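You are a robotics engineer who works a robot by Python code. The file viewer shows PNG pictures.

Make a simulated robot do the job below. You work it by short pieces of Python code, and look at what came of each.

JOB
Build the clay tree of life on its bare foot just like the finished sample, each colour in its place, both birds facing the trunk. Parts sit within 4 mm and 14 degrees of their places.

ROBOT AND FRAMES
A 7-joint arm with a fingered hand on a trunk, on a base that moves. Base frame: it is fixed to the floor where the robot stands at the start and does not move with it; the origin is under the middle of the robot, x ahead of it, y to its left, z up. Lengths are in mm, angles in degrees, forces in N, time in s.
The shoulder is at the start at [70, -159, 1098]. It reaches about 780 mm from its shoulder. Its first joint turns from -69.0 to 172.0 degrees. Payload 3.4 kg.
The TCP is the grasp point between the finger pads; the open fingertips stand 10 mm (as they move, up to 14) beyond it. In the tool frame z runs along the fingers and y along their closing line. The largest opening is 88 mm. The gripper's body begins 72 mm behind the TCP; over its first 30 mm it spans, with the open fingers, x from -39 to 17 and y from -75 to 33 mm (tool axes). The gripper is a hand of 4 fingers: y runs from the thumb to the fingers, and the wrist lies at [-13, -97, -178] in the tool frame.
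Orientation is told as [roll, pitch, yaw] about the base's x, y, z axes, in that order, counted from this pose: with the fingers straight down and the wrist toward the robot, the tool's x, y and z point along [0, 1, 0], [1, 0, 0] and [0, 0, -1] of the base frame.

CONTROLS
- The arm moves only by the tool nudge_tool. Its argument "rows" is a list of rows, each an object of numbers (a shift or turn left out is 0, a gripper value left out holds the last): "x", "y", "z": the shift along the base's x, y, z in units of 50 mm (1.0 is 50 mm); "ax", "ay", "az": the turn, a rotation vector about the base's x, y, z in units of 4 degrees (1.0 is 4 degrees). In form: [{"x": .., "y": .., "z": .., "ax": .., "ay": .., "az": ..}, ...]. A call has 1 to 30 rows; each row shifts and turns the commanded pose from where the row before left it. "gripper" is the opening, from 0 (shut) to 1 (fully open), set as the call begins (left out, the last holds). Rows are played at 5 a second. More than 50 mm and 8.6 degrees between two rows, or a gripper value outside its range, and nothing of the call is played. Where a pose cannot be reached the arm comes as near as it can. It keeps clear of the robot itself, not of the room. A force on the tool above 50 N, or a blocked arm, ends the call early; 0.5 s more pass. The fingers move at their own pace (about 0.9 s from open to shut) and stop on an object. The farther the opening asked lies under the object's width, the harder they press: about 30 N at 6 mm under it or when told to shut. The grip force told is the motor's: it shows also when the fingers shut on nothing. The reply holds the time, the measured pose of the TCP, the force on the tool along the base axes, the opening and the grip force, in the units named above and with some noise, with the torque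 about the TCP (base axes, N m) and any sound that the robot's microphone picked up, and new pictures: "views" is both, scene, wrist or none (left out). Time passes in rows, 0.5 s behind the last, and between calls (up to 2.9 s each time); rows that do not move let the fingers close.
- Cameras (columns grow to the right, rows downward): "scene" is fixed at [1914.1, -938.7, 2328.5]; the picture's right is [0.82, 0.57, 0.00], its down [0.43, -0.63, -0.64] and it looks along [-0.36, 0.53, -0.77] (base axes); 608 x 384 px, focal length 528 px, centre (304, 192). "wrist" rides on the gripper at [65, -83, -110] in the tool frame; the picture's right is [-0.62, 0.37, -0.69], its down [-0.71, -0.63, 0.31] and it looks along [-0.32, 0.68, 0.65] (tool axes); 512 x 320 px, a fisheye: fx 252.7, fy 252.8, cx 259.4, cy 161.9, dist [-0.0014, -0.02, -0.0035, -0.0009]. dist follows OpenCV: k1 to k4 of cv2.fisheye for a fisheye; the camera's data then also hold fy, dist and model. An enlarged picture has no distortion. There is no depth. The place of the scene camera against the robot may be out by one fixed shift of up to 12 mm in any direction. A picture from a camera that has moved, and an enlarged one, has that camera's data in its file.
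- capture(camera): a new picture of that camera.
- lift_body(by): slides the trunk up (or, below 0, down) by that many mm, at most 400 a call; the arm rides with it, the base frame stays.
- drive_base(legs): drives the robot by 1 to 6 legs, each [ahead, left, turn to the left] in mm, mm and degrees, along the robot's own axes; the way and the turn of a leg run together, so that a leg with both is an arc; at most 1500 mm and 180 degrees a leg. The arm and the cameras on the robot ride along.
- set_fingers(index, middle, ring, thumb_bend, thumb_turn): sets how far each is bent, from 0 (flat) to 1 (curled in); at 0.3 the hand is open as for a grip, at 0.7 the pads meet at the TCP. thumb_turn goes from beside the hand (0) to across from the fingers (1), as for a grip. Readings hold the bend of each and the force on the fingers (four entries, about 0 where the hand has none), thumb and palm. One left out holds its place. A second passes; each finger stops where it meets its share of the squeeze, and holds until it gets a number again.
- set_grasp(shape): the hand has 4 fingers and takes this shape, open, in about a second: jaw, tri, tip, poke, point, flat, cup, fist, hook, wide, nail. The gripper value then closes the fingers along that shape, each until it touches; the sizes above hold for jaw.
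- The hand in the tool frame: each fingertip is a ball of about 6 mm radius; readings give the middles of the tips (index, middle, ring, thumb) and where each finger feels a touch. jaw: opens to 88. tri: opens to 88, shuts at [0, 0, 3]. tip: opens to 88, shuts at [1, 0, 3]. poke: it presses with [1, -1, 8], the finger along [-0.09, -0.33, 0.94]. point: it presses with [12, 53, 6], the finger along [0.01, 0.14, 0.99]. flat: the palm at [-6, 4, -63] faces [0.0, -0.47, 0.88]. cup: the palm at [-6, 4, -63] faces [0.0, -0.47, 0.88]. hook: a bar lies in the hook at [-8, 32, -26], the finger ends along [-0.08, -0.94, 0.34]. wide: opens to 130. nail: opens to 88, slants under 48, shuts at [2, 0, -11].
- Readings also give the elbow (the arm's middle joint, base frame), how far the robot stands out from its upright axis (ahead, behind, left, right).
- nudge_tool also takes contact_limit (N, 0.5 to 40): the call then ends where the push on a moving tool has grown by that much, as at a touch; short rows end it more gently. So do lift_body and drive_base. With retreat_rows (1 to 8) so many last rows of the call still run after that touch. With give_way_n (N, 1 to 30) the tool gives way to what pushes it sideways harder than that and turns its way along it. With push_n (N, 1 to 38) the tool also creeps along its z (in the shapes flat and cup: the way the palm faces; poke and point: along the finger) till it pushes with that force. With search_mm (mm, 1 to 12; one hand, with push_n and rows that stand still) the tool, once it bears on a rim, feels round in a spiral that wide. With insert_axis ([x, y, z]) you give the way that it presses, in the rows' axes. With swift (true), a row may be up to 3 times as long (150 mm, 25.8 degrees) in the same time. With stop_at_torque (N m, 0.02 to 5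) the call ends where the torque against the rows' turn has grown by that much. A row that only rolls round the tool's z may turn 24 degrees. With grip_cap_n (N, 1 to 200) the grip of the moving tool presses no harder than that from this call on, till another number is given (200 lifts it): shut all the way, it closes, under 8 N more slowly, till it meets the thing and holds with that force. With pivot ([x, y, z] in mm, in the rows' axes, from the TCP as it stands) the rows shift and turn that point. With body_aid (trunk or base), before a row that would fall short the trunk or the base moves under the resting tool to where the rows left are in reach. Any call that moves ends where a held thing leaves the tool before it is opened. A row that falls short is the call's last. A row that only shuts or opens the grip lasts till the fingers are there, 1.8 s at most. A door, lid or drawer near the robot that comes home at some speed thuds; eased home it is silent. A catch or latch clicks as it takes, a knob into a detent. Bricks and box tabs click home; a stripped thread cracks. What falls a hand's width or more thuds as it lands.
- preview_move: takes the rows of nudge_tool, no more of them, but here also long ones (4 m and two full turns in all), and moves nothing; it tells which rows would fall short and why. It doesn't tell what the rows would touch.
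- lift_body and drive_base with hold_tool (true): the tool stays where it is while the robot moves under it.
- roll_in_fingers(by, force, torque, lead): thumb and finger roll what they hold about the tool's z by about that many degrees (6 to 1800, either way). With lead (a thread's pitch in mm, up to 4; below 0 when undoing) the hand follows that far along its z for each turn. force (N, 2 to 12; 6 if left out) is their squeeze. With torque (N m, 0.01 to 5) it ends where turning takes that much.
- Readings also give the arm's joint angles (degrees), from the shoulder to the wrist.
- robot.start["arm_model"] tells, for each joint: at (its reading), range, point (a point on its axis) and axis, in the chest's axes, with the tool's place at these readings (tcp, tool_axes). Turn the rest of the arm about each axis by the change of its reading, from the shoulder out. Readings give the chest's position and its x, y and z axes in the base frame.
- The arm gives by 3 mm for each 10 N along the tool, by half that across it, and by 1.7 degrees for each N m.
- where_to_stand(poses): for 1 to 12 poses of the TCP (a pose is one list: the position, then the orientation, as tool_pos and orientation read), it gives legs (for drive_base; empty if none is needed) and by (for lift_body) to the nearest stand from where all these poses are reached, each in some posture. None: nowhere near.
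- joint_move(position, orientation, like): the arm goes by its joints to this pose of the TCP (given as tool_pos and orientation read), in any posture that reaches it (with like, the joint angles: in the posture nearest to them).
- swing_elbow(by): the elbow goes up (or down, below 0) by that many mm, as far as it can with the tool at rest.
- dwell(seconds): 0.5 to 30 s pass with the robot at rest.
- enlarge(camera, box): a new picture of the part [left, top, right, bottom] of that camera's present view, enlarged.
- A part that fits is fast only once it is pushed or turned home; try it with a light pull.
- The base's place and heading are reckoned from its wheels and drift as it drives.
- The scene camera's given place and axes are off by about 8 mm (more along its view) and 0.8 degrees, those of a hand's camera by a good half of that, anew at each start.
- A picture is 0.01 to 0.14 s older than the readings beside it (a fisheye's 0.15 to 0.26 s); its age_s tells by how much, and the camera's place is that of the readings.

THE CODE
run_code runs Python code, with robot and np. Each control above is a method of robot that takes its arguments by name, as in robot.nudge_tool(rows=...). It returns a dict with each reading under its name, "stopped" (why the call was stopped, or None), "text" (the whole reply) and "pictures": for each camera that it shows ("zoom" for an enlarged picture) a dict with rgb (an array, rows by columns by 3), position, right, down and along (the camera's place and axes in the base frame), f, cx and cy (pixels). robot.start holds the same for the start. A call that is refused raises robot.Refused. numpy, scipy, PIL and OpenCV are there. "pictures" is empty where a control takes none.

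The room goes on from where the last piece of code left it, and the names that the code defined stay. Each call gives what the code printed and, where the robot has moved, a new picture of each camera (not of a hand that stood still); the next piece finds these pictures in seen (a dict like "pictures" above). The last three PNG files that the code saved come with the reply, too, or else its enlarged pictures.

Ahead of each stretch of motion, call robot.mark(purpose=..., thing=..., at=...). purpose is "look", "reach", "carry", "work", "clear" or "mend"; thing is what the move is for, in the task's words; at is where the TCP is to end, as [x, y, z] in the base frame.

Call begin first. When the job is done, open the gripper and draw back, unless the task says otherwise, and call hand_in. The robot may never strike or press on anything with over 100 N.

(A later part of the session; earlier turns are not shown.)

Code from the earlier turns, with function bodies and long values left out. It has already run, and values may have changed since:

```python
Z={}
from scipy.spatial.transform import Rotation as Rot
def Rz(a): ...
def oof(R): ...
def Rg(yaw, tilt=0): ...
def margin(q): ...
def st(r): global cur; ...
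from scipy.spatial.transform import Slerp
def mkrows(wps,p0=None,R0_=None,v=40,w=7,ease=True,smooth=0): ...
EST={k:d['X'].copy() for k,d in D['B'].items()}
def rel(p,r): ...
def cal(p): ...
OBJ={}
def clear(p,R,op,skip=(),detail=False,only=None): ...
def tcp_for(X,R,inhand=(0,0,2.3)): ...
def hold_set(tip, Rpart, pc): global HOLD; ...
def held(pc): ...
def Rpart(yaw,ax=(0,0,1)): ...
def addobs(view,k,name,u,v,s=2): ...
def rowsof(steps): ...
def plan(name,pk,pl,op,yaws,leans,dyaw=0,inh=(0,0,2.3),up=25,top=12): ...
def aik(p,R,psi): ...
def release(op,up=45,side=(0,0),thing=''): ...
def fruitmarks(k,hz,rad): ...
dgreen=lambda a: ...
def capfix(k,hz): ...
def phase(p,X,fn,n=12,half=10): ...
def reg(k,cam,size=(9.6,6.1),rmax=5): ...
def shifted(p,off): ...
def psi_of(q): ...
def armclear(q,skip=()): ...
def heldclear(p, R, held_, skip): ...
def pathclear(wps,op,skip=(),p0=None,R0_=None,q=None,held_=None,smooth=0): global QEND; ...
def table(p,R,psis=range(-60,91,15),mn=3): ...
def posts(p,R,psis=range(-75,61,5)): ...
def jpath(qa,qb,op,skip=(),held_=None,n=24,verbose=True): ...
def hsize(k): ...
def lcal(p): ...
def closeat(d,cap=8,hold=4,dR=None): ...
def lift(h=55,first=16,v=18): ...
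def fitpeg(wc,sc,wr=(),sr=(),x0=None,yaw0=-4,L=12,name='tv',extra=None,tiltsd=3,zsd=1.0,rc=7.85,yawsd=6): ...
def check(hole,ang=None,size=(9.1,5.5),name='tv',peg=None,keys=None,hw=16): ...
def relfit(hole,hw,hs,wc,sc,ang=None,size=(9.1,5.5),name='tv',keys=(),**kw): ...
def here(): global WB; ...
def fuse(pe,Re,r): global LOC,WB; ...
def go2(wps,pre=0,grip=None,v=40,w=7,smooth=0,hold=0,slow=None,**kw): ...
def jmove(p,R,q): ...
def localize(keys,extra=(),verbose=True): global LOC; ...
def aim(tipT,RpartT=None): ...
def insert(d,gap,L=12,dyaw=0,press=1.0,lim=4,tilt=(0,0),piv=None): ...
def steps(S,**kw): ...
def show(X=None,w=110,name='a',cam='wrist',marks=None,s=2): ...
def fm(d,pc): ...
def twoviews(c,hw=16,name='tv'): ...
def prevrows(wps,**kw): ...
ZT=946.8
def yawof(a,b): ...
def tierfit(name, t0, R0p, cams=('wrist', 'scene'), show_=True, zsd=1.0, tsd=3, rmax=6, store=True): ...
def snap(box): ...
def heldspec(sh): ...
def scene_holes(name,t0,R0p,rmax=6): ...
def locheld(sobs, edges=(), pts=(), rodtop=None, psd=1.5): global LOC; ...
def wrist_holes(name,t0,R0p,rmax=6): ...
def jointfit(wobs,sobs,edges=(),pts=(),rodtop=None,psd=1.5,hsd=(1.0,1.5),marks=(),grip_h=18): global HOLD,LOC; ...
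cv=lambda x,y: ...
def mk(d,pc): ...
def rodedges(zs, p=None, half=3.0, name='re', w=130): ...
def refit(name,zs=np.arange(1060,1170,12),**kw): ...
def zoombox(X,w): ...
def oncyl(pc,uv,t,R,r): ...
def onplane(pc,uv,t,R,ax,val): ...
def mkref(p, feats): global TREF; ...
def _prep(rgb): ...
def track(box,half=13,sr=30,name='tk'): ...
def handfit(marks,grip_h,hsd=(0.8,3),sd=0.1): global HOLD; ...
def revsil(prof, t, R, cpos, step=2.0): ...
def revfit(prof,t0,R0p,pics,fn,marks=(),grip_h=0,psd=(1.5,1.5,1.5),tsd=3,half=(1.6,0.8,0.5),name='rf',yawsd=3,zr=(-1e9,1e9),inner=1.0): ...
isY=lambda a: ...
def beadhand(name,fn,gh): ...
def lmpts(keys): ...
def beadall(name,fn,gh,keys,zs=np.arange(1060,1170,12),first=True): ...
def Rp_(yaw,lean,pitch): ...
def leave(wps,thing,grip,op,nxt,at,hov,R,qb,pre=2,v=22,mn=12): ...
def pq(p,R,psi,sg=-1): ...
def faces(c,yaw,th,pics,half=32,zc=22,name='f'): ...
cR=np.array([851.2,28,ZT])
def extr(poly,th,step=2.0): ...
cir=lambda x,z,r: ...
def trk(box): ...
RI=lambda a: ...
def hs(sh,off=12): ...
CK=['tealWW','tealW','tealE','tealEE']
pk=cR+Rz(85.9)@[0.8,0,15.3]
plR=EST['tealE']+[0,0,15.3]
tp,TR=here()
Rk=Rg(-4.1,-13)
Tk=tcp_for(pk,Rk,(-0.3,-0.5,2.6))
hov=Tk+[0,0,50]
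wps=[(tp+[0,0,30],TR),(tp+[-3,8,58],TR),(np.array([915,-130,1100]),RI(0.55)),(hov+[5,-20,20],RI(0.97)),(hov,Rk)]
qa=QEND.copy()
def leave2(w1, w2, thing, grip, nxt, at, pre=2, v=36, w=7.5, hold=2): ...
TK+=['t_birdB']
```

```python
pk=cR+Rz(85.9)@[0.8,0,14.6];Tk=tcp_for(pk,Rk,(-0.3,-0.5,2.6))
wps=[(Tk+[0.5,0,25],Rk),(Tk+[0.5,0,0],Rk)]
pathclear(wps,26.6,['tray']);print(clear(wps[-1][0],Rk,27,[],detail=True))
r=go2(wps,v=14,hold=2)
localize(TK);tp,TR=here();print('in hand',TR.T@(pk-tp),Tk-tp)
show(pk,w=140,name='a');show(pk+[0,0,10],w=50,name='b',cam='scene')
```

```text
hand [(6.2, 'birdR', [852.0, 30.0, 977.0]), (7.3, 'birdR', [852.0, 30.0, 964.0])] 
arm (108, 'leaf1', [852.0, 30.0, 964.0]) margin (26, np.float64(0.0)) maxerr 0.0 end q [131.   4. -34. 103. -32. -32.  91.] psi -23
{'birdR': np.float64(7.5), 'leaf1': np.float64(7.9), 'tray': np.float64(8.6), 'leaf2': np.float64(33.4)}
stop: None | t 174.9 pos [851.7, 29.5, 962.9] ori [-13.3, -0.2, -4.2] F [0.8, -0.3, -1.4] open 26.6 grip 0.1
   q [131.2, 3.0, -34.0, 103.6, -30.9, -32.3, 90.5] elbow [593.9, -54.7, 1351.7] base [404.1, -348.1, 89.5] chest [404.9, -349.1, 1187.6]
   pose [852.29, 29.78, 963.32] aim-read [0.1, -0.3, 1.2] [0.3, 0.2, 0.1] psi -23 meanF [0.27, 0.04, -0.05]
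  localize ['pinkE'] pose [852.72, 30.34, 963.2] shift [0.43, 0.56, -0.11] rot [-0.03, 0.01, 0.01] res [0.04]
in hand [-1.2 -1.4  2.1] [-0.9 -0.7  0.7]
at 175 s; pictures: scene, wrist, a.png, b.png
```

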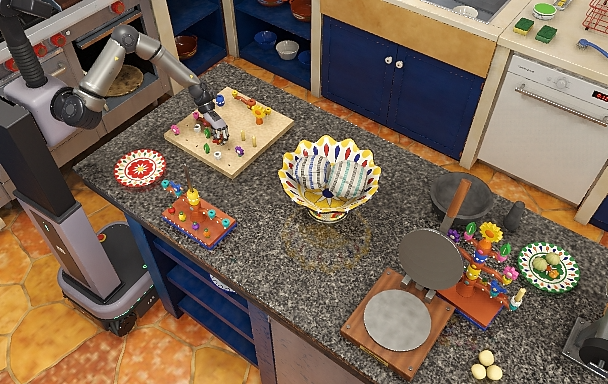

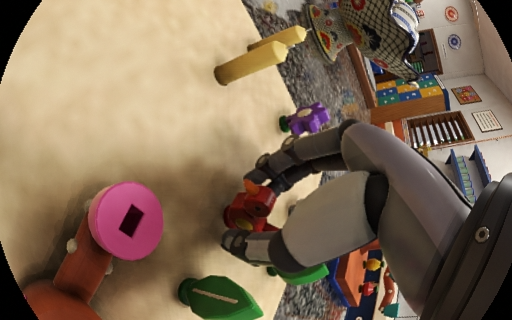

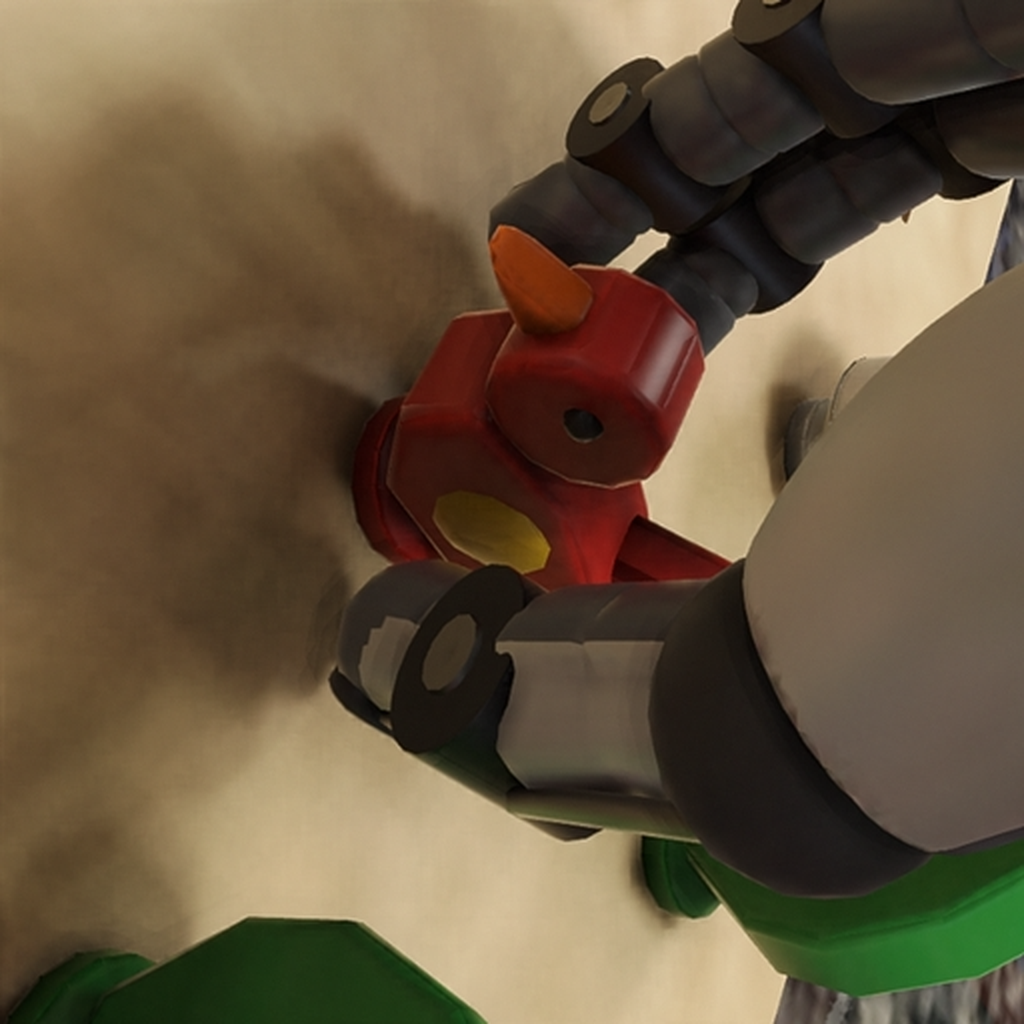

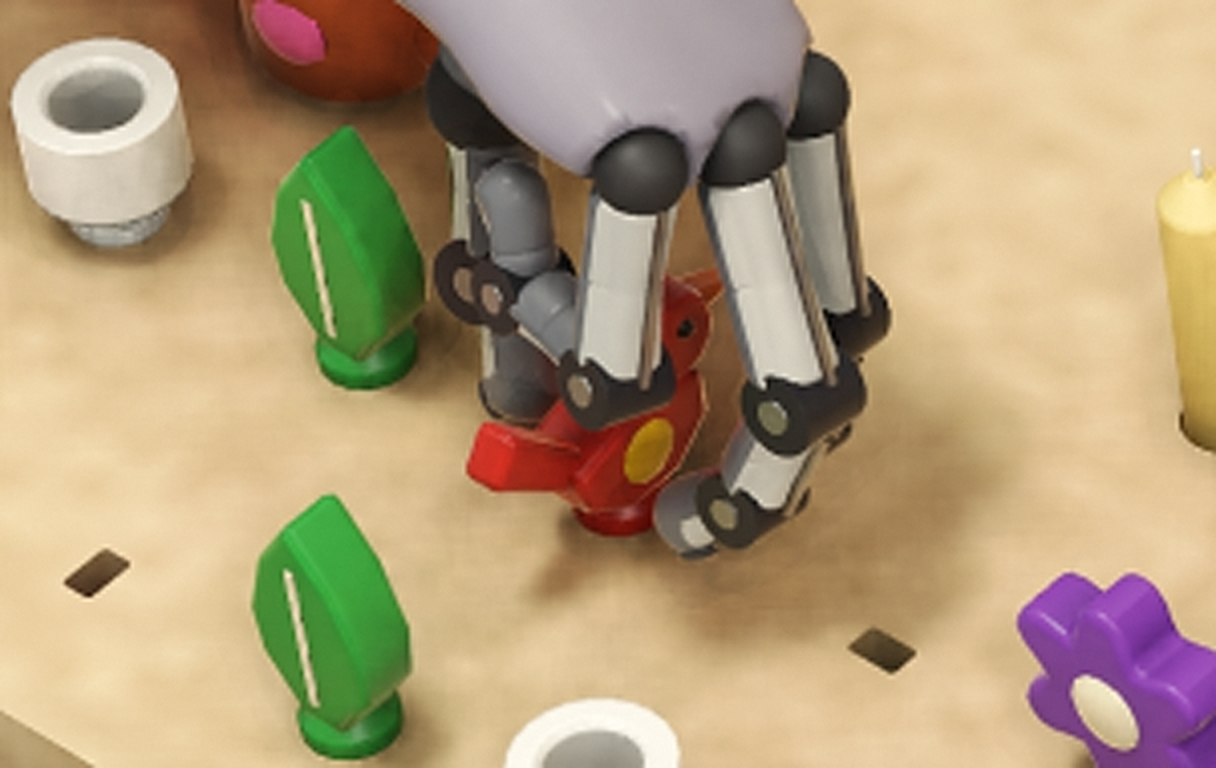

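```python
r=closeat([-1.1,-0.6,0.5],cap=8,hold=4)
localize(TK)
hold_set(cR+[0,0,-12],Rz(85.9),lcal(WB));BOX=zoombox(pk,140);REF=snap(BOX);REFL=lcal(REF);REFP=held(lcal(WB))
hole=EST['tealE'];tp,TR=here();Th,Rh=aim(hole+[0,0,9],Rz(176));print(Th,oof(Rh))
sl=Slerp([0,1],Rot.from_matrix([TR,Rh]))
wps=[(tp+[0,0,60],TR),(np.array([950,-50,1120]),RI(0.25)),(np.array([1075,-170,1175]),RI(0.65)),(Th+[12,12,95],RI(0.97)),(Th+[0,0,14],Rh)]
pathclear(wps,10,['birdR'],held_=hs('bird'));prevrows(wps,v=36,w=7.5,smooth=1)
```

```text
stop: None | t 176.4 pos [852.1, 29.0, 963.8] ori [-13.3, -0.2, -4.2] F [0.1, 0.0, 0.3] open 7.9 grip 8.2
   q [131.3, 2.9, -34.0, 103.8, -30.9, -32.3, 90.5] elbow [595.5, -55.4, 1353.1] base [404.1, -348.1, 89.6] chest [404.9, -349.1, 1187.6]
   pose [851.48, 29.71, 963.85] aim-read [0.3, 0.1, -0.3] [0.0, -0.0, -0.1] psi -23 meanF [0.35, -0.05, 0.11]
[4.7, 3.6, 0.0, 0.1, 8.5, 0.1] [[8.5, 7.5, 3.8], [-8.3, 10.0, 3.0], [-21.8, -5.5, -50.0], [-0.4, -13.1, 3.1]]
  localize ['pinkE'] pose [851.66, 29.58, 963.95] shift [0.18, -0.13, 0.1] rot [-0.0, -0.01, 0.0] res [0.01]
[1090.  -286.6 1068.7] [-13.2  -0.1  86. ]
hand [(16.7, 'leaf1', [852.0, 30.0, 978.0]), (23.4, 'leaf1', [852.0, 30.0, 991.0])] 
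arm (52, 'foot', [1090.0, -287.0, 1083.0]) margin (0, np.float64(0.0)) maxerr 13.6 end q [ 166.   53. -113.   67.   73.  -80. -130.] psi -32
held [(15.6, 'tray', [852.0, 30.0, 978.0]), (29.3, 'tray', [852.0, 30.0, 991.0])]
19 rows: every row is in reach
at 176 s; pictures: scene, wrist, 1061_zoom.png, 1062_zoom.png, 1064_zoom.png
```

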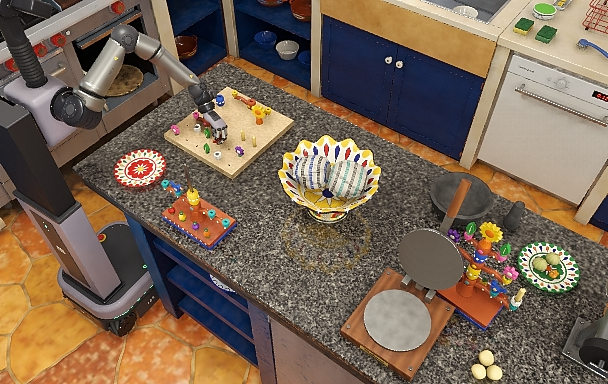

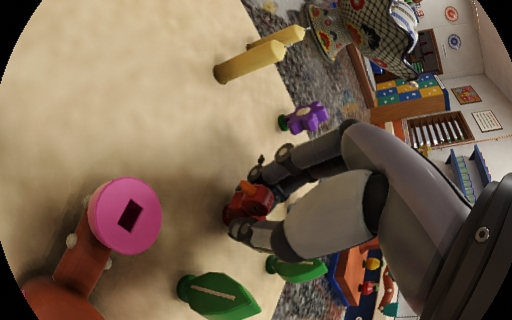

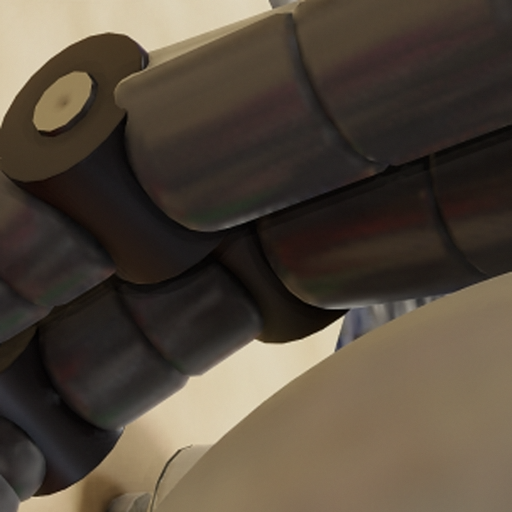

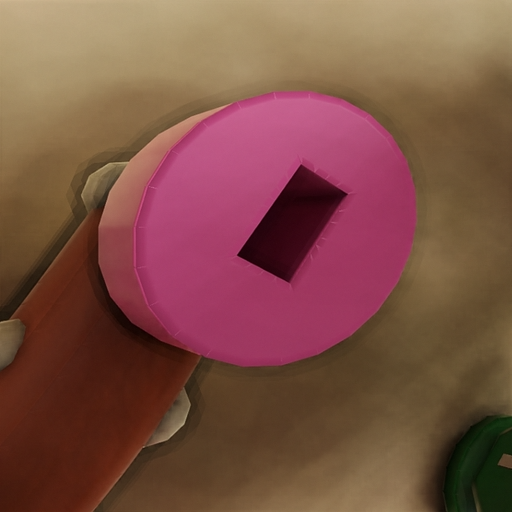

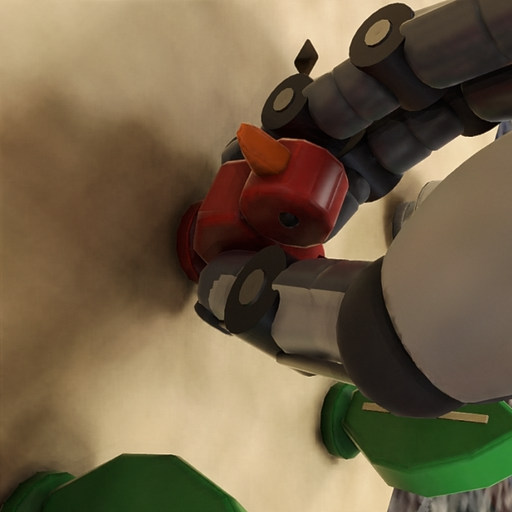

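```python
robot.mark(purpose='carry',thing='red bird',at=(hole+[0,0,17]).round(1).tolist())
r=lift(h=62)
EST['t_birdR']=cR.copy();TK+=['t_birdR'];localize(TK)
t,Rp=held(lcal(WB));print(t)
twoviews(t+[0,0,18],hw=30)
```

```text
stop: None | t 178.0 pos [851.9, 29.6, 1024.4] ori [-13.3, -0.2, -4.2] F [0.2, -0.6, -0.2] open 7.4 grip 7.7
   q [141.6, 2.4, -34.4, 104.5, -31.9, -40.0, 85.3] elbow [590.3, -89.8, 1393.9] base [404.1, -348.1, 89.5] chest [404.9, -349.1, 1187.9]
   pose [851.75, 29.92, 1025.59] aim-read [-0.2, -0.8, 0.8] [0.1, 0.1, 0.1] psi -19 meanF [0.44, -0.28, 0.0]
[4.7, 3.3, 0.1, 0.1, 8.0, 0.1] [[8.4, 9.1, 4.0], [-8.3, 10.0, 3.0], [-21.5, -3.2, -55.3], [-0.8, -12.9, 3.0]]
  localize ['t_frR', 'pinkH', 'pinkE', 't_birdB', 't_birdR'] pose [851.02, 29.65, 1025.31] shift [-0.73, -0.27, -0.29] rot [0.03, -0.04, 0.09] res [0.12, 0.22, 0.05, 0.26, 0.15]
[850.6  28.1 996.2]
right panel starts at 996
at 178 s; pictures: scene, wrist, tv.png
```

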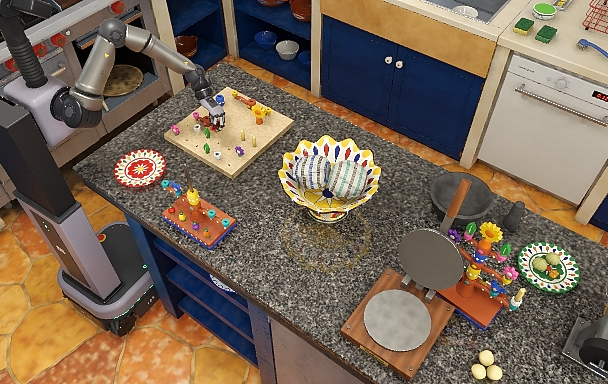

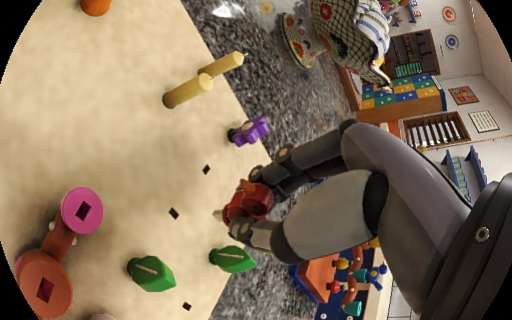

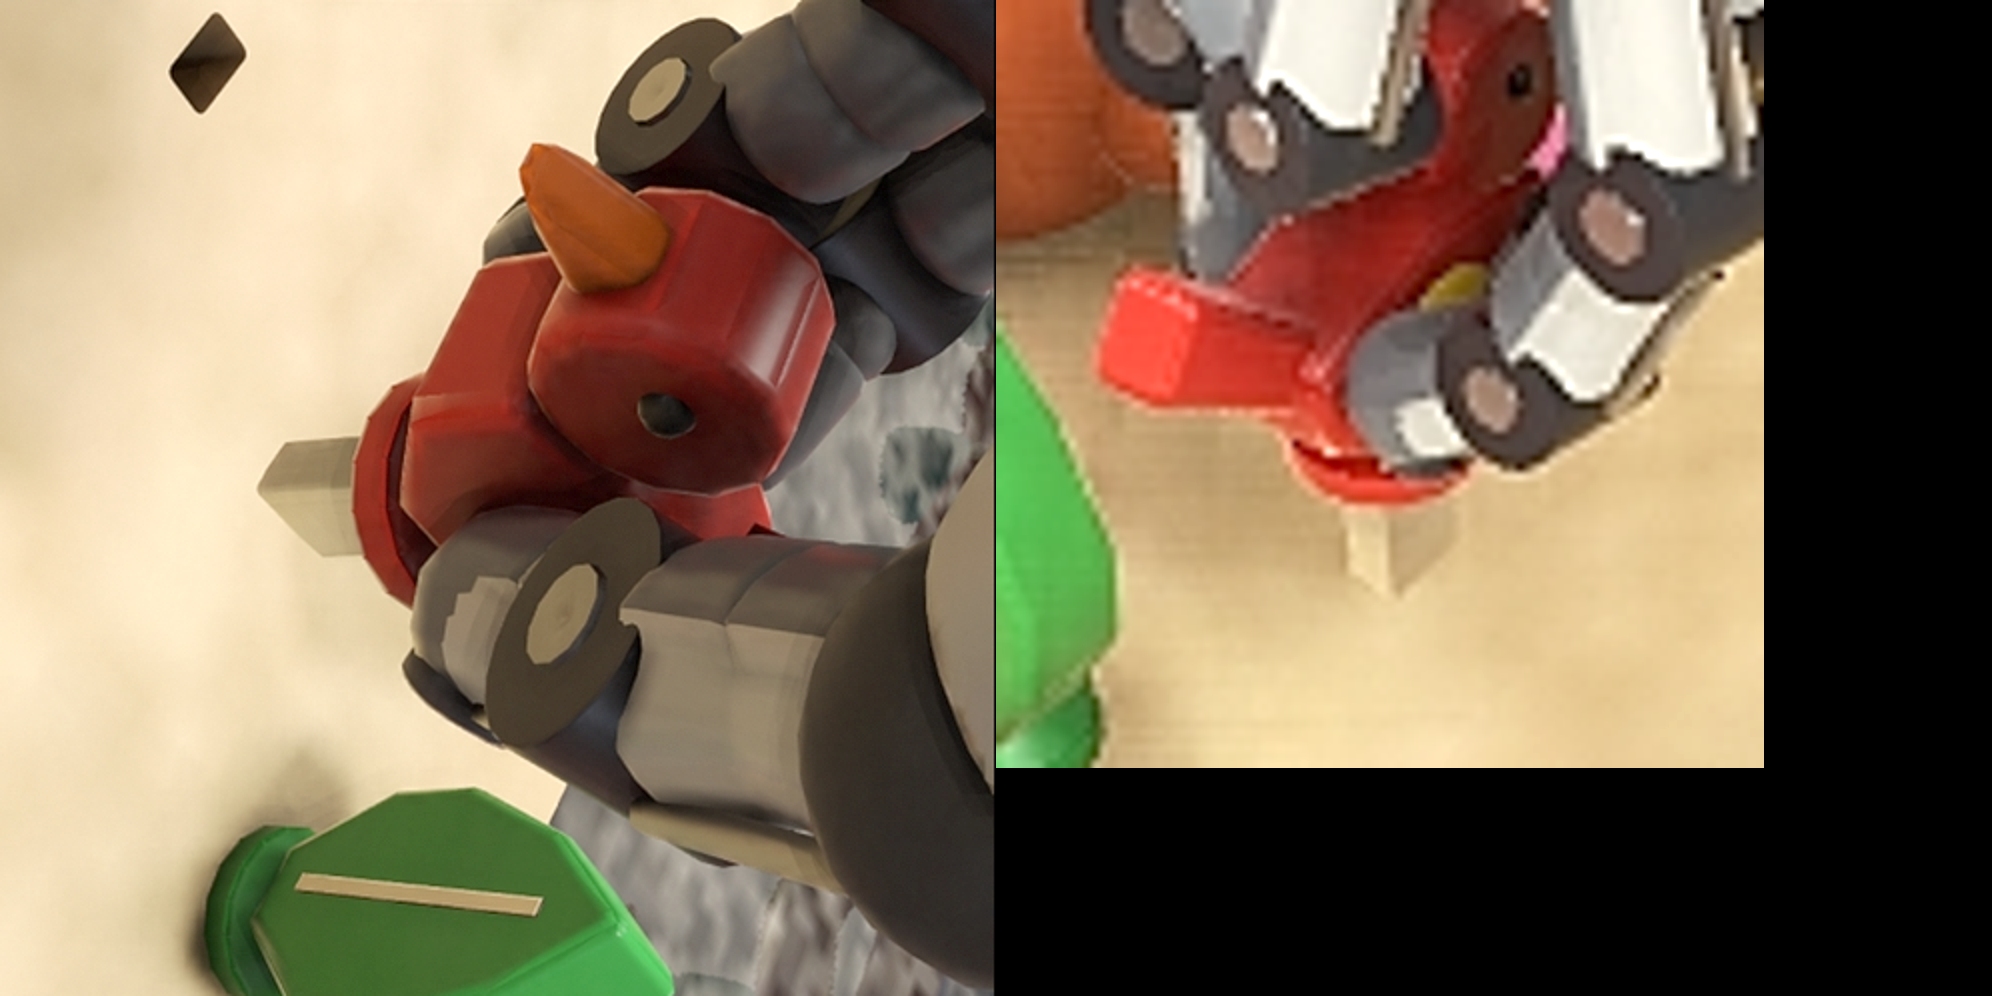

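```python
pw=lcal(Z['tvw']);ps=cal(Z['tvs']);ox=Z['tv_x']
t,Rp=fitpeg(dict(SE=(287,442),NE=(256,488),NW=(323,556)),dict(SW=(1397,597),NW=(1349,571)),wr=[(392,386),(370,415),(353,465),(355,515),(364,558),(388,592)],x0=t,yaw0=88,extra=[(pw,(665,414),(12.9,6.2,42.3)),(ps,(1520-ox,80),(12.9,-6.2,42.3)),(pw,(534,150),(27.3,0,39))],yawsd=6)
tp,TR=here();Th,Rh=aim(hole+[0,0,9],Rz(176));print(Th,oof(Rh))
sl=Slerp([0,1],Rot.from_matrix([TR,Rh]))
wps=[(tp+[20,-12,40],RI(0.04)),(np.array([950,-50,1120]),RI(0.25)),(np.array([1075,-170,1165]),RI(0.65)),(Th+[10,14,75],RI(0.97)),(Th+[0,0,14],Rh)]
pathclear(wps,10,['birdR'],held_=hs('bird'));prevrows(wps+[(Th+[0,0,-23],Rh)],v=36,w=7.5,smooth=1)
for psi in(-60,-50,-40,-30):
    for q,_ in posts(Th+[0,0,-22],Rh,[psi]):
        if q[5]<0 and q[0]>60:print(psi,q.round(),round(margin(q)),armclear(q,['birdR']))
```

```text
peg [849.53, 27.81, 996.87, -1.4, 0.74, 89.15] sd [0.11, 0.11, 0.1, 0.25, 0.38, 0.72] rms 0.72 vs guess [-1.07, -0.24, 0.71]
[1090.5 -285.9 1068.1] [-11.8  -0.8  82.7]
hand [(24.2, 'foot', [1092.0, -240.0, 1150.0]), (25.6, 'foot', [1096.0, -253.0, 1147.0])] 
arm (53, 'foot', [1091.0, -286.0, 1082.0]) margin (0, np.float64(0.0)) maxerr 14.0 end q [ 168.   52. -112.   68.   71.  -78. -127.] psi -29
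held [(35.5, 'teal', [1091.0, -286.0, 1082.0]), (43.8, 'beadY', [1093.0, -283.0, 1095.0])]
18 rows: every row is in reach
-60 [ 135.   61. -108.   69.   99.  -92. -132.] 23 (np.float64(14.127458037159904), 'foot')
-50 [ 146.   59. -110.   69.   91.  -86. -132.] 24 (np.float64(20.541952501359347), 'foot')
-40 [ 157.   57. -110.   69.   83.  -81. -132.] 13 (np.float64(26.925570008885543), 'foot')
at 178 s; pictures: scene, wrist
```

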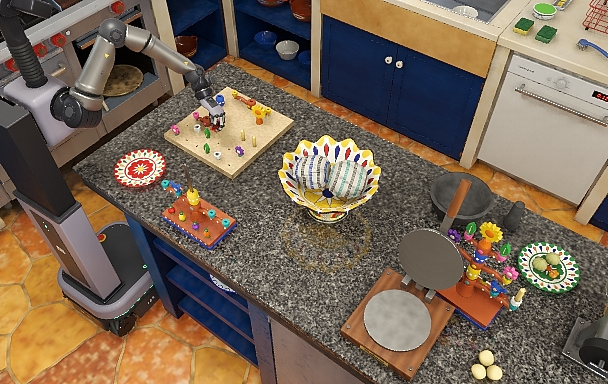

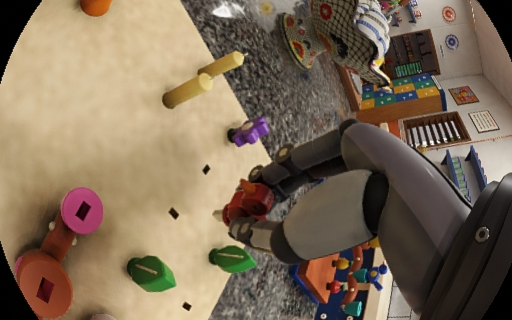

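```python
wps=[(tp+[20,-12,40],RI(0.04)),(np.array([955,-45,1120]),RI(0.25)),(np.array([1095,-160,1165]),RI(0.68)),(Th+[22,14,70],RI(0.98)),(Th+[2,0,16],Rh)]
pathclear(wps,10,['birdR'],held_=hs('bird'))
if prevrows(wps+[(Th+[0,0,-23],Rh)],v=36,w=7.5,smooth=1):
    r=go2(wps,v=34,w=7,smooth=1,slow=([(Th,Rh)],6),hold=3)
    print(armclear(np.array(r['joint angles']),['birdR']))
    check(hole,ang=-4,keys=CK)
```

```text
hand [(14.3, 'foot', [1107.0, -236.0, 1147.0]), (17.3, 'foot', [1109.0, -249.0, 1144.0])] 
arm (53, 'foot', [1093.0, -286.0, 1084.0]) margin (0, np.float64(0.0)) maxerr 12.4 end q [ 167.   53. -113.   67.   73.  -79. -126.] psi -31
held [(37.5, 'teal', [1093.0, -286.0, 1084.0]), (48.2, 'beadY', [1097.0, -283.0, 1097.0])]
17 rows: every row is in reach
stop: None | t 183.2 pos [1092.0, -287.1, 1068.3] ori [-11.5, -0.7, 82.8] F [0.5, -0.4, -0.4] open 6.3 grip 7.9
   q [155.8, 55.3, -112.5, 68.8, 82.7, -83.5, -129.7] elbow [808.1, -237.5, 1318.7] base [404.1, -348.1, 89.6] chest [405.0, -349.5, 1188.4]
   pose [1091.26, -286.37, 1068.26] aim-read [-1.6, 1.0, -0.4] [0.1, -0.3, -0.1] psi -42 meanF [-0.08, -0.22, -0.17]
(np.float64(39.298678957828514), 'foot')
  localize ['tealE', 'tealEE'] pose [1092.03, -285.91, 1069.71] shift [0.77, 0.46, 1.45] rot [-0.05, 0.04, 0.01] res [0.12, 0.12]
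tip [1092.99, -287.19, 1041.21] hole-tip [-1.39, 0.09, -10.61] part rpy [  0.2  -0.2 176.1]
at 183 s; pictures: scene, wrist, tv.png
```

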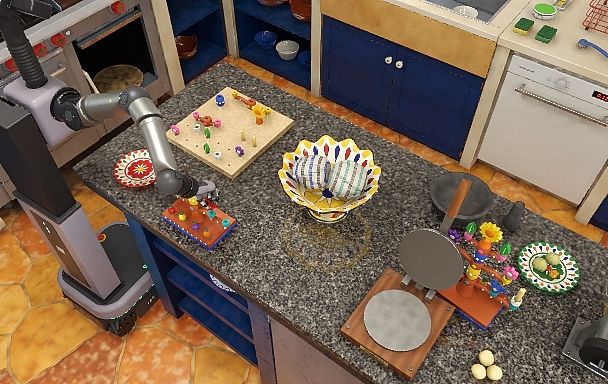

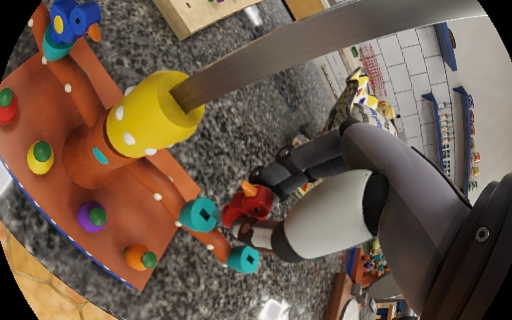

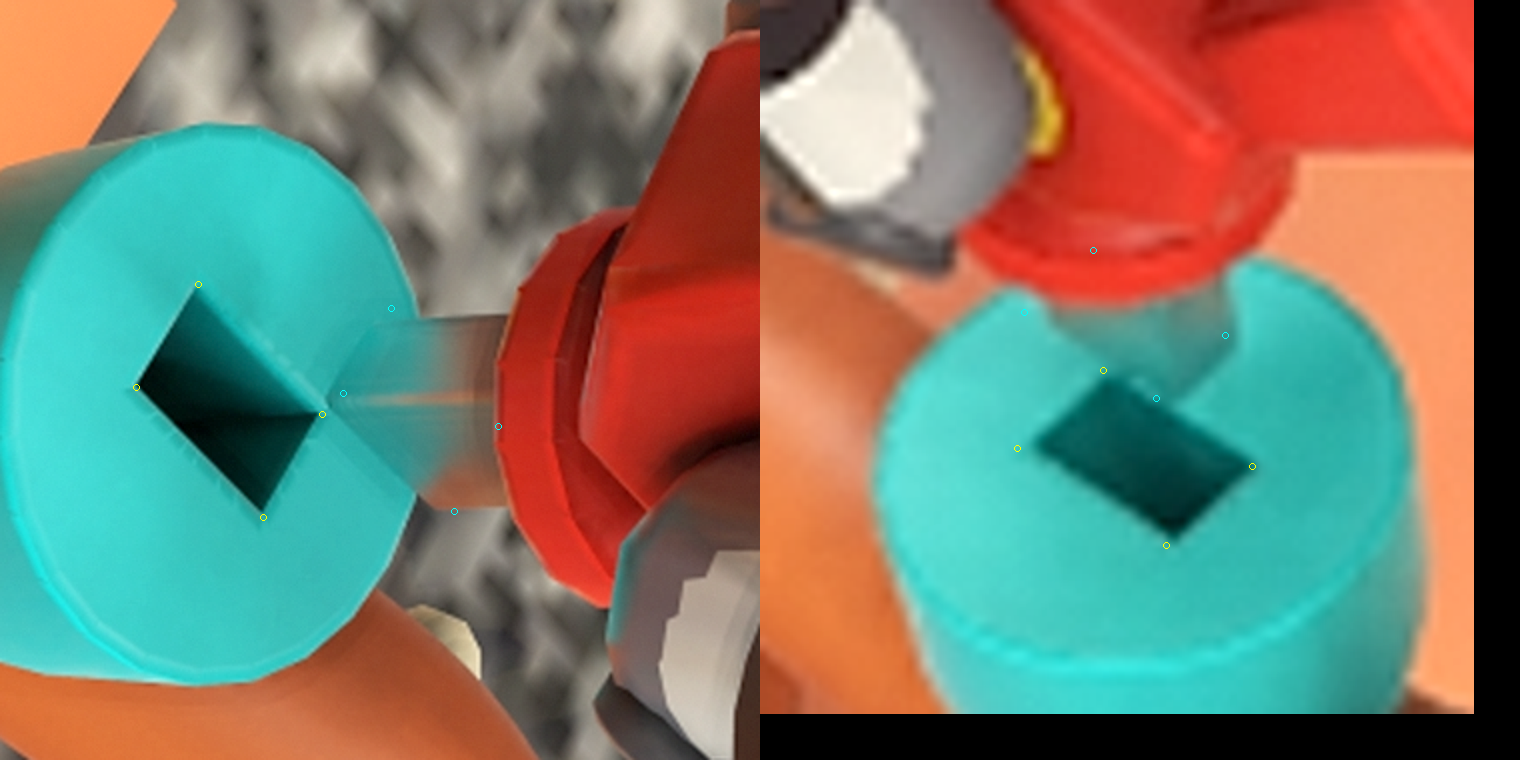

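```python
t,Rp=relfit(hole,dict(NW=(198,287),SW=(137,386),SE=(264,515),NE=(321,411)),dict(SW=(1033,443),SE=(1174,541),NE=(1254,465),NW=(1111,370)),dict(NE=(325,402),SE=(374,321),NW=(434,508)),dict(NW=(1178,402),SW=(1240,340),NE=(1045,318)),ang=-4,wr=[(555,237),(518,290),(498,372),(500,450),(513,520),(552,582)])
tp,TR=here();print(clear(tp+[0,0,-23],TR,8,['birdR'],detail=True));pathclear([(tp+[0,0,-23],TR)],8,['birdR'])
```

```text
localize ['NW', 'SW', 'SE', 'NE'] pose [1092.0, -286.0, 1069.84] shift [-0.03, -0.09, 0.12] rot [-0.01, 0.0, 0.01] res [0.15, 0.04, 0.05, 0.11]
  scene shift px [ 7.9 -2.8]
peg [1093.11, -287.11, 1040.32, 0.02, 2.36, 178.89] sd [0.1, 0.1, 0.14, 0.55, 0.6, 1.14] rms 0.95 vs guess [0.17, 0.17, -1.02]
hole-tip [-1.51, 0.01, -9.72]
{'teal': np.float64(6.5), 'foot': np.float64(30.2), 'beadY': np.float64(41.8), 'frO': np.float64(56.2)}
hand [(6.5, 'teal', [1092.0, -286.0, 1047.0]), (18.0, 'teal', [1092.0, -286.0, 1058.0])] 
arm (25, 'foot', [1092.0, -286.0, 1047.0]) margin (15, np.float64(0.0)) maxerr 0.0 end q [ 154.   58. -111.   68.   84.  -82. -131.] psi -42
at 183 s; pictures: none, as the robot has not moved
```

```python
r=insert((-1.5,0.0),9.7,L=12,press=0.8,lim=4,dyaw=-2,tilt=(0,-1.6),piv=t-tp)
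show(hole+[0,0,15],w=50,name='b',cam='scene');show(hole+[0,0,10],w=110,name='a')
```

```text
stop: None | t 186.4 pos [1089.0, -286.7, 1045.2] ori [-13.3, -0.9, 80.7] F [0.4, 0.3, 1.2] open 6.8 grip 8.0
   q [151.5, 55.5, -109.2, 74.0, 87.4, -80.5, -133.8] elbow [808.2, -225.4, 1311.1] base [404.1, -348.1, 89.5] chest [404.7, -349.5, 1188.5]
   pose [1089.58, -286.21, 1046.57] aim-read [0.3, 0.6, 1.6] [-0.0, 0.2, 0.1] psi -44 meanF [0.44, -0.81, 1.16]
   moved [-2.4, -0.2, -23.3] of [-1.5, 0.0, -22.5]
at 186 s; pictures: scene, wrist, b.png, a.png
```

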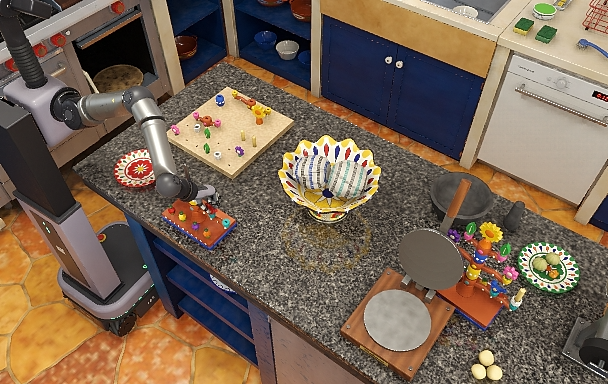

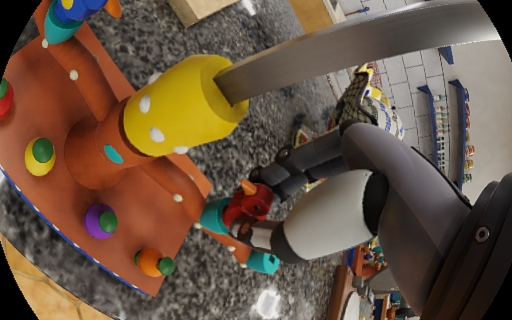

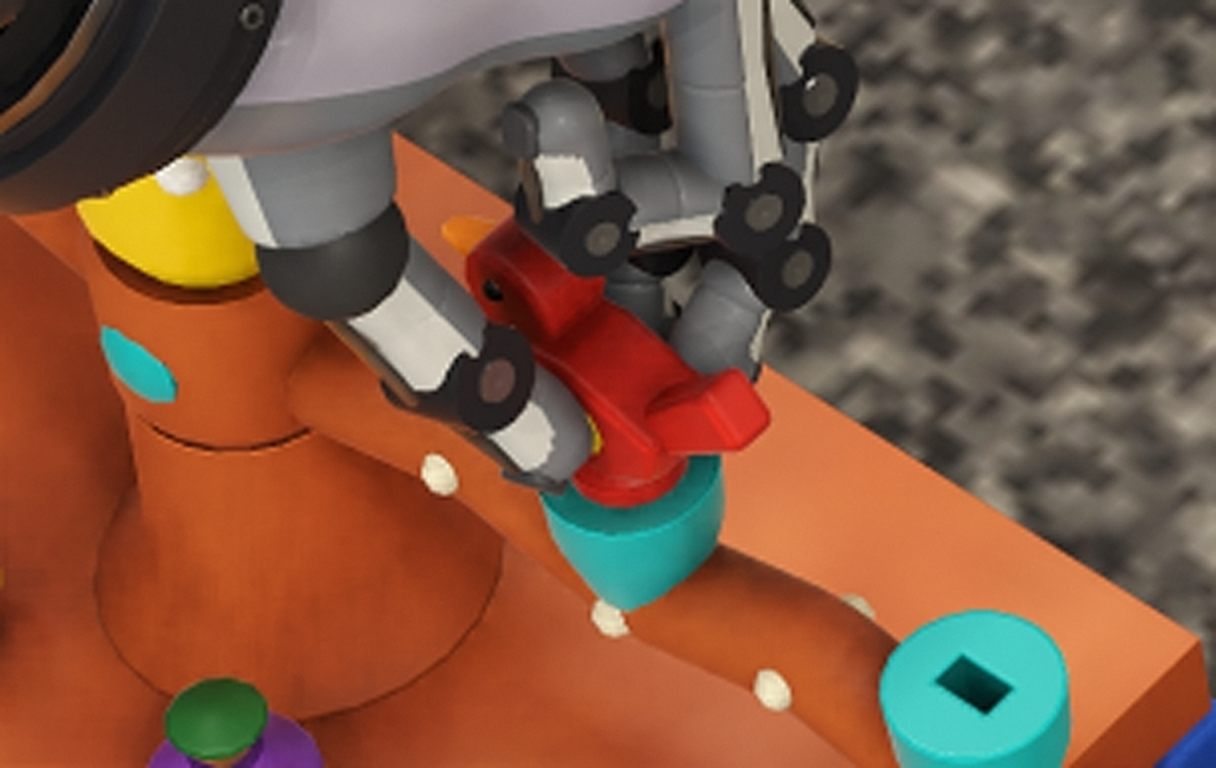

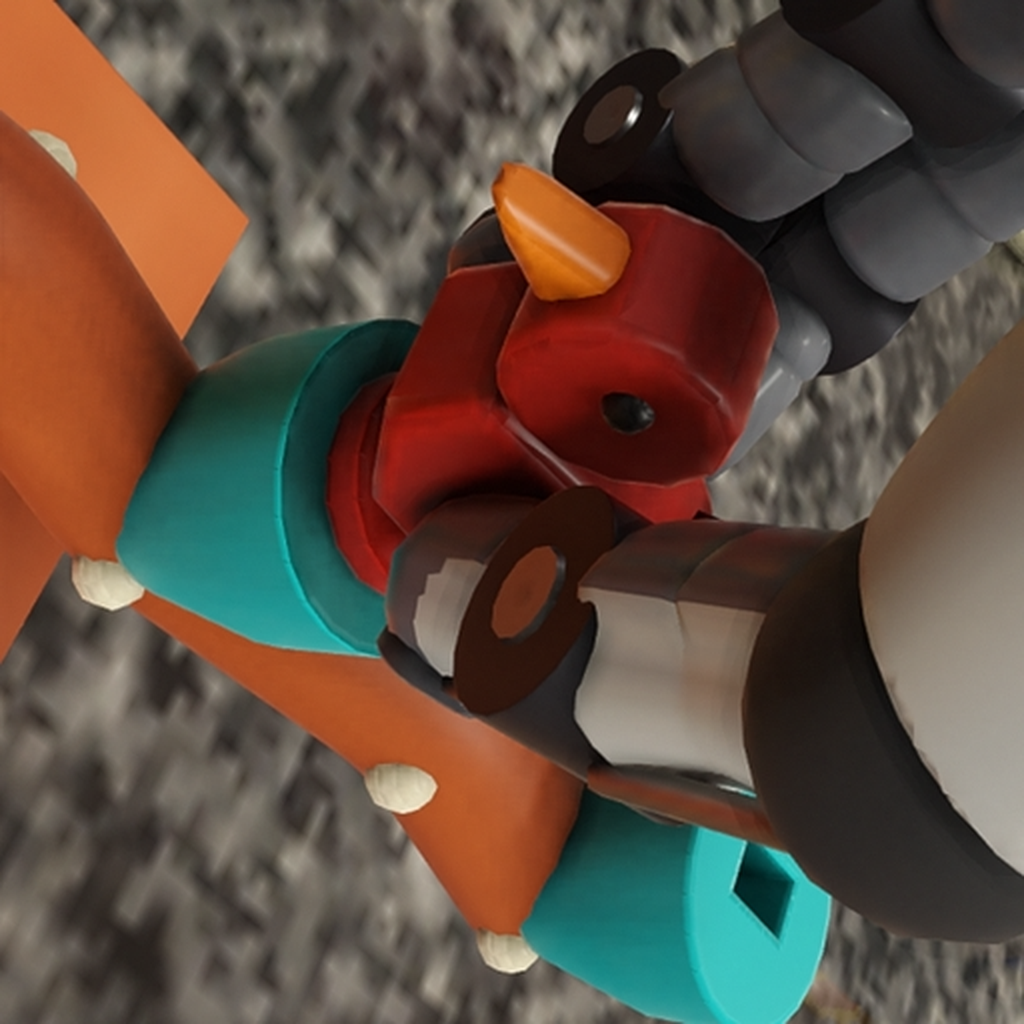

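```python
OBJ['birdR']=('bird',EST['tealE'].copy(),176)
c2=np.array([900.7,-35.7,ZT]);c1=np.array([743.4,35.7,ZT])
for nm,c in[('cup2',c2),('cup1',c1)]:
    for k in('tealEE','tealWW'):
        print(nm,k);plan(nm,c+[0,0,17.5],EST[k]+[0,0,17.5],36,range(-120,61,15),(-10,0,10,20),dyaw=0,top=6)
```

```text
cup2 tealEE
cup2 [14.5, -60, 0, 25.1, 'leaf2', 15.5, 'teal', 36, 37]
cup2 [13.5, -45, -10, 19.6, 'leaf2', 13.5, 'birdR', 37, 35]
cup2 [12.6, -75, 10, 15.5, 'leaf2', 12.6, 'birdR', 33, 42]
cup2 [12.2, 60, -10, 21.3, 'flV', 14.7, 'foot', 34, 30]
cup2 [12.1, -60, 10, 19.3, 'leaf2', 14.5, 'teal', 30, 50]
cup2 [11.9, -45, 0, 17.4, 'leaf2', 11.9, 'birdR', 33, 48]
cup2 tealWW
cup2 [13.4, -90, -10, 28.9, 'leaf2', 14.7, 'teal', 34, 35]
cup2 [13.0, -105, 0, 16.7, 'leaf2', 15.5, 'teal', 33, 34]
cup2 [12.1, -75, -10, 30.4, 'leaf2', 14.9, 'teal', 42, 30]
cup2 [11.7, -90, 0, 21.4, 'leaf2', 15.2, 'teal', 41, 29]
cup2 [11.1, 60, 0, 20.1, 'flV', 12.3, 'birdB', 35, 28]
cup2 [10.9, -105, -10, 24.2, 'leaf2', 14.7, 'teal', 27, 39]
cup1 tealEE
cup1 [10.8, -60, 10, 10.8, 'pink', 14.5, 'teal', 32, 50]
cup1 [9.5, -45, 0, 9.5, 'leaf1', 11.9, 'birdR', 30, 48]
cup1 [8.2, -60, 0, 8.2, 'pink', 15.5, 'teal', 33, 37]
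cup1 [7.4, -45, -10, 7.4, 'leaf1', 13.5, 'birdR', 35, 35]
cup1 [5.6, -60, -10, 5.6, 'pink', 14.5, 'teal', 32, 15]
cup1 [5.2, -75, 20, 5.2, 'pink', 6.0, 'birdR', 33, 52]
cup1 tealWW
cup1 [8.2, -60, 0, 8.2, 'pink', 13.4, 'birdB', 33, 21]
cup1 [5.6, -60, -10, 5.6, 'pink', 12.3, 'birdB', 32, 26]
cup1 [4.4, -120, -10, 4.4, 'pink', 14.5, 'foot', 21, 35]
cup1 [4.3, -45, 0, 9.5, 'leaf1', 5.4, 'birdB', 30, 11]
cup1 [4.1, 45, 10, 4.1, 'pink', 6.5, 'birdB', 15, 27]
cup1 [3.5, -45, -10, 7.4, 'leaf1', 3.5, 'birdB', 35, 23]
at 186 s; pictures: none, as the robot has not moved
```

```python
tp,TR=here()
pk=c1+[0,0,17.5];Rk=Rg(-55,5);Tk=tcp_for(pk,Rk,(-0.5,-0.5,2.6));hov=Tk+[0,0,58]
print(clear(Tk,Rk,36,['tray'],detail=True))
sl=Slerp([0,1],Rot.from_matrix([TR,Rk]))
w1=[(tp+[0,0,45],TR)];w2=[(tp+[5,8,130],RI(0.06)),(np.array([1060,-150,1185]),RI(0.33)),(np.array([900,-10,1120]),RI(0.75)),(hov+[15,0,20],RI(0.98)),(hov,Rk)]
pathclear(w1+w2,36,[]);prevrows(w1+w2+[(Tk,Rk)],v=36,w=7.5,smooth=1)
table(Tk,Rk,range(-60,31,15),mn=6)
```

```text
{'cup1': np.float64(5.0), 'pink': np.float64(11.9), 'leaf1': np.float64(16.1), 'flP': np.float64(28.6)}
hand [(10.8, 'birdR', [1090.0, -286.0, 1060.0]), (12.4, 'birdR', [1090.0, -286.0, 1074.0])] 
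arm (32, 'foot', [1090.0, -286.0, 1060.0]) margin (0, np.float64(0.0)) maxerr 13.7 end q [  52.  -23. -139.  105.   81. -113.   69.] psi -136
25 rows: would fall short: row 21, 24, 25 (row 21: the arm would meet the robot's body; short by 8.0 mm and 2.0 degrees; another posture of the arm reaches the last pose; with body_aid the robot looks for a place from which the rows are in reach)
-60 []
-45 []
-30 [([130, -13, -29, 104, -2, -53, 131], 10)]
-15 [([135, -2, -20, 104, -20, -55, 145], 21)]
0 [([138, 10, -11, 104, 144, 61, -23], 19), ([138, 10, -11, 104, -36, -61, 157], 14)]
15 [([139, 22, -2, 104, 131, 68, -13], 30)]
30 [([139, 34, 7, 104, 119, 78, -7], 31)]
at 186 s; pictures: scene, wrist
```

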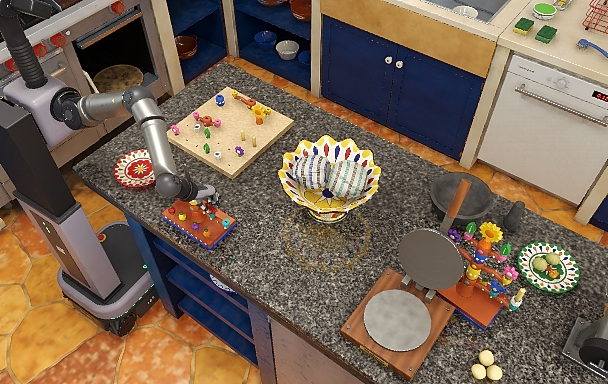

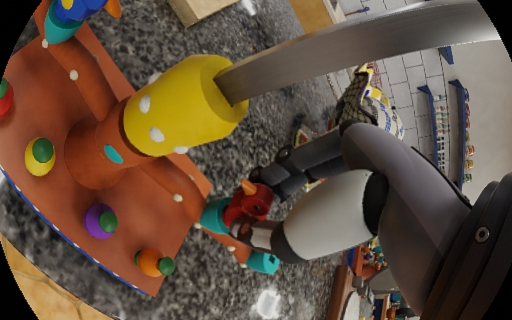

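```python
for w2 in([(tp+[5,8,110],RI(0.03))],[(tp+[5,8,100],RI(0.03)),(tp+[0,70,125],RI(0.15))]):
    pathclear(w1+w2,36,[]);prevrows(w1+w2,v=25,smooth=1)
    qs=[q for q,_ in posts(*w2[-1],[-48]) if q[5]<0 and q[0]>60]
    for qa in qs:
        print(qa.round())
        for psi in(-20,-15,-10):
            q=pq(hov,Rk,psi);print(q.round(),margin(q).round());jpath(qa,q,36)
```

```text
hand [(10.8, 'birdR', [1090.0, -286.0, 1060.0]), (12.4, 'birdR', [1090.0, -286.0, 1074.0])] 
arm (32, 'foot', [1090.0, -286.0, 1060.0]) margin (18, np.float64(0.0)) maxerr 0.0 end q [ 152.   50. -120.   66.   88.  -90. -118.] psi -51
6 rows: every row is in reach
[ 154.   49. -119.   66.   86.  -88. -118.]
[142.  -7. -24. 105. -14. -61. 136.] 16.0
joint path: hand (19.6, 'foot', [1065.0, -237.0, 1149.0]) arm (72, 'foot') held None dev 60 zmin 1025 zmax 1156 max tilt 47 dq [ -12.  -56.   95.   39. -100.   27.  254.]
[143.  -3. -21. 105. -19. -62. 140.] 20.0
joint path: hand (18.5, 'foot', [1064.0, -237.0, 1146.0]) arm (65, 'foot') held None dev 49 zmin 1025 zmax 1156 max tilt 49 dq [ -11.  -53.   98.   39. -105.   26.  258.]
[145.   0. -18. 105. -24. -64. 144.] 23.0
joint path: hand (16.5, 'foot', [1028.0, -195.0, 1132.0]) arm (57, 'foot') held None dev 38 zmin 1025 zmax 1156 max tilt 52 dq [ -10.  -49.  101.   39. -110.   25.  262.]
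hand [(10.9, 'birdR', [1090.0, -286.0, 1061.0]), (12.5, 'birdR', [1090.0, -286.0, 1075.0])] 
arm (32, 'foot', [1090.0, -286.0, 1061.0]) margin (18, np.float64(0.0)) maxerr 0.0 end q [ 141.   38. -111.   78.   92.  -79. -103.] psi -53
8 rows: every row is in reach
[ 145.   37. -109.   78.   88.  -75. -103.]
[142.  -7. -24. 105. -14. -61. 136.] 16.0
joint path: hand (33.3, 'leaf1', [761.0, 27.0, 1031.0]) arm (79, 'foot') held None dev 39 zmin 1025 zmax 1172 max tilt 43 dq [  -3.  -44.   85.   27. -101.   14.  239.]
[143.  -3. -21. 105. -19. -62. 140.] 20.0
joint path: hand (33.0, 'leaf1', [769.0, 18.0, 1031.0]) arm (75, 'foot') held None dev 31 zmin 1025 zmax 1172 max tilt 46 dq [  -2.  -41.   88.   27. -107.   13.  243.]
[145.   0. -18. 105. -24. -64. 144.] 23.0
joint path: hand (33.1, 'leaf2', [805.0, -5.0, 1043.0]) arm (71, 'foot') held None dev 25 zmin 1025 zmax 1172 max tilt 48 dq [  -0.  -37.   91.   27. -112.   12.  247.]
at 186 s; pictures: scene, wrist
```

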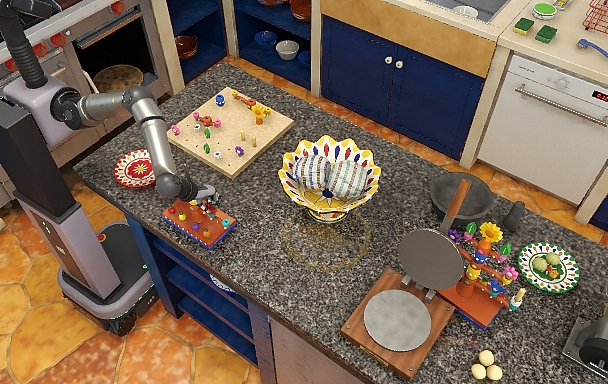

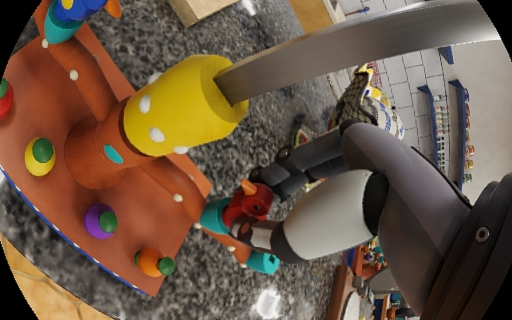

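```python
wps=[(tp+[0,0,45],TR),(tp+[5,8,105],RI(0.03)),(tp+[0,80,135],RI(0.17))]
pathclear(wps,36,[])
r=leave(wps,'red bird',37/88,36,'candle cup',Tk,hov,Rk,pq(hov,Rk,-15),v=24,mn=24)
TK=['t_frR','t_frO','t_frY','t_frP','t_birdB','t_birdR','pinkW','pinkH','pinkE']
localize(TK)
show(pk,w=90,name='a');show(EST['tealH']+[0,0,15],w=110,name='b',cam='scene')
```

```text
hand [(10.6, 'birdR', [1090.0, -286.0, 1060.0]), (12.0, 'birdR', [1090.0, -286.0, 1073.0])] 
arm (31, 'foot', [1090.0, -286.0, 1060.0]) margin (18, np.float64(0.0)) maxerr 0.0 end q [ 139.   37. -110.   78.   92.  -78.  -99.] psi -55
stop: None | t 190.2 pos [1090.1, -204.9, 1179.4] ori [-10.8, -3.8, 57.8] F [0.2, 0.4, -0.1] open 36.3 grip 0.1
   q [140.1, 35.7, -109.8, 79.0, 91.2, -76.8, -98.7] elbow [745.0, -154.6, 1356.2] base [404.1, -348.1, 89.5] chest [404.8, -349.6, 1187.2]
   pose [1089.99, -205.48, 1180.73] aim-read [-0.9, -1.6, 1.9] [0.1, -0.1, 0.0] psi -53 meanF None
joint path: hand (32.6, 'leaf1', [768.0, 16.0, 1028.0]) arm (83, 'foot') held None dev 28 zmin 1025 zmax 1182 max tilt 46 dq [   3.  -39.   89.   26. -110.   15.  239.]
stop: None | t 195.5 pos [745.4, 35.4, 1023.9] ori [5.0, 0.1, -55.0] F [0.7, 0.2, 0.4] open 36.3 grip 0.0
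   q [143.3, -4.4, -21.5, 105.5, -17.8, -61.7, 139.7] elbow [552.5, -93.6, 1397.8] base [404.1, -348.1, 89.6] chest [404.7, -348.5, 1188.1]
   pose [744.11, 35.94, 1024.52] aim-read [-0.4, -1.1, 0.9] [-0.1, -0.1, -0.0] psi -16 meanF None
  localize ['t_frR', 't_frO', 't_frY', 't_frP', 't_birdB', 't_birdR', 'pinkW', 'pinkH', 'pinkE'] pose [744.12, 37.25, 1025.09] shift [0.02, 1.31, 0.57] rot [0.01, -0.1, 0.19] res [0.01, 0.12, 0.17, 0.3, 0.04, 0.17, 0.17, 0.17, 0.1]
at 196 s; pictures: scene, wrist, a.png, b.png
```

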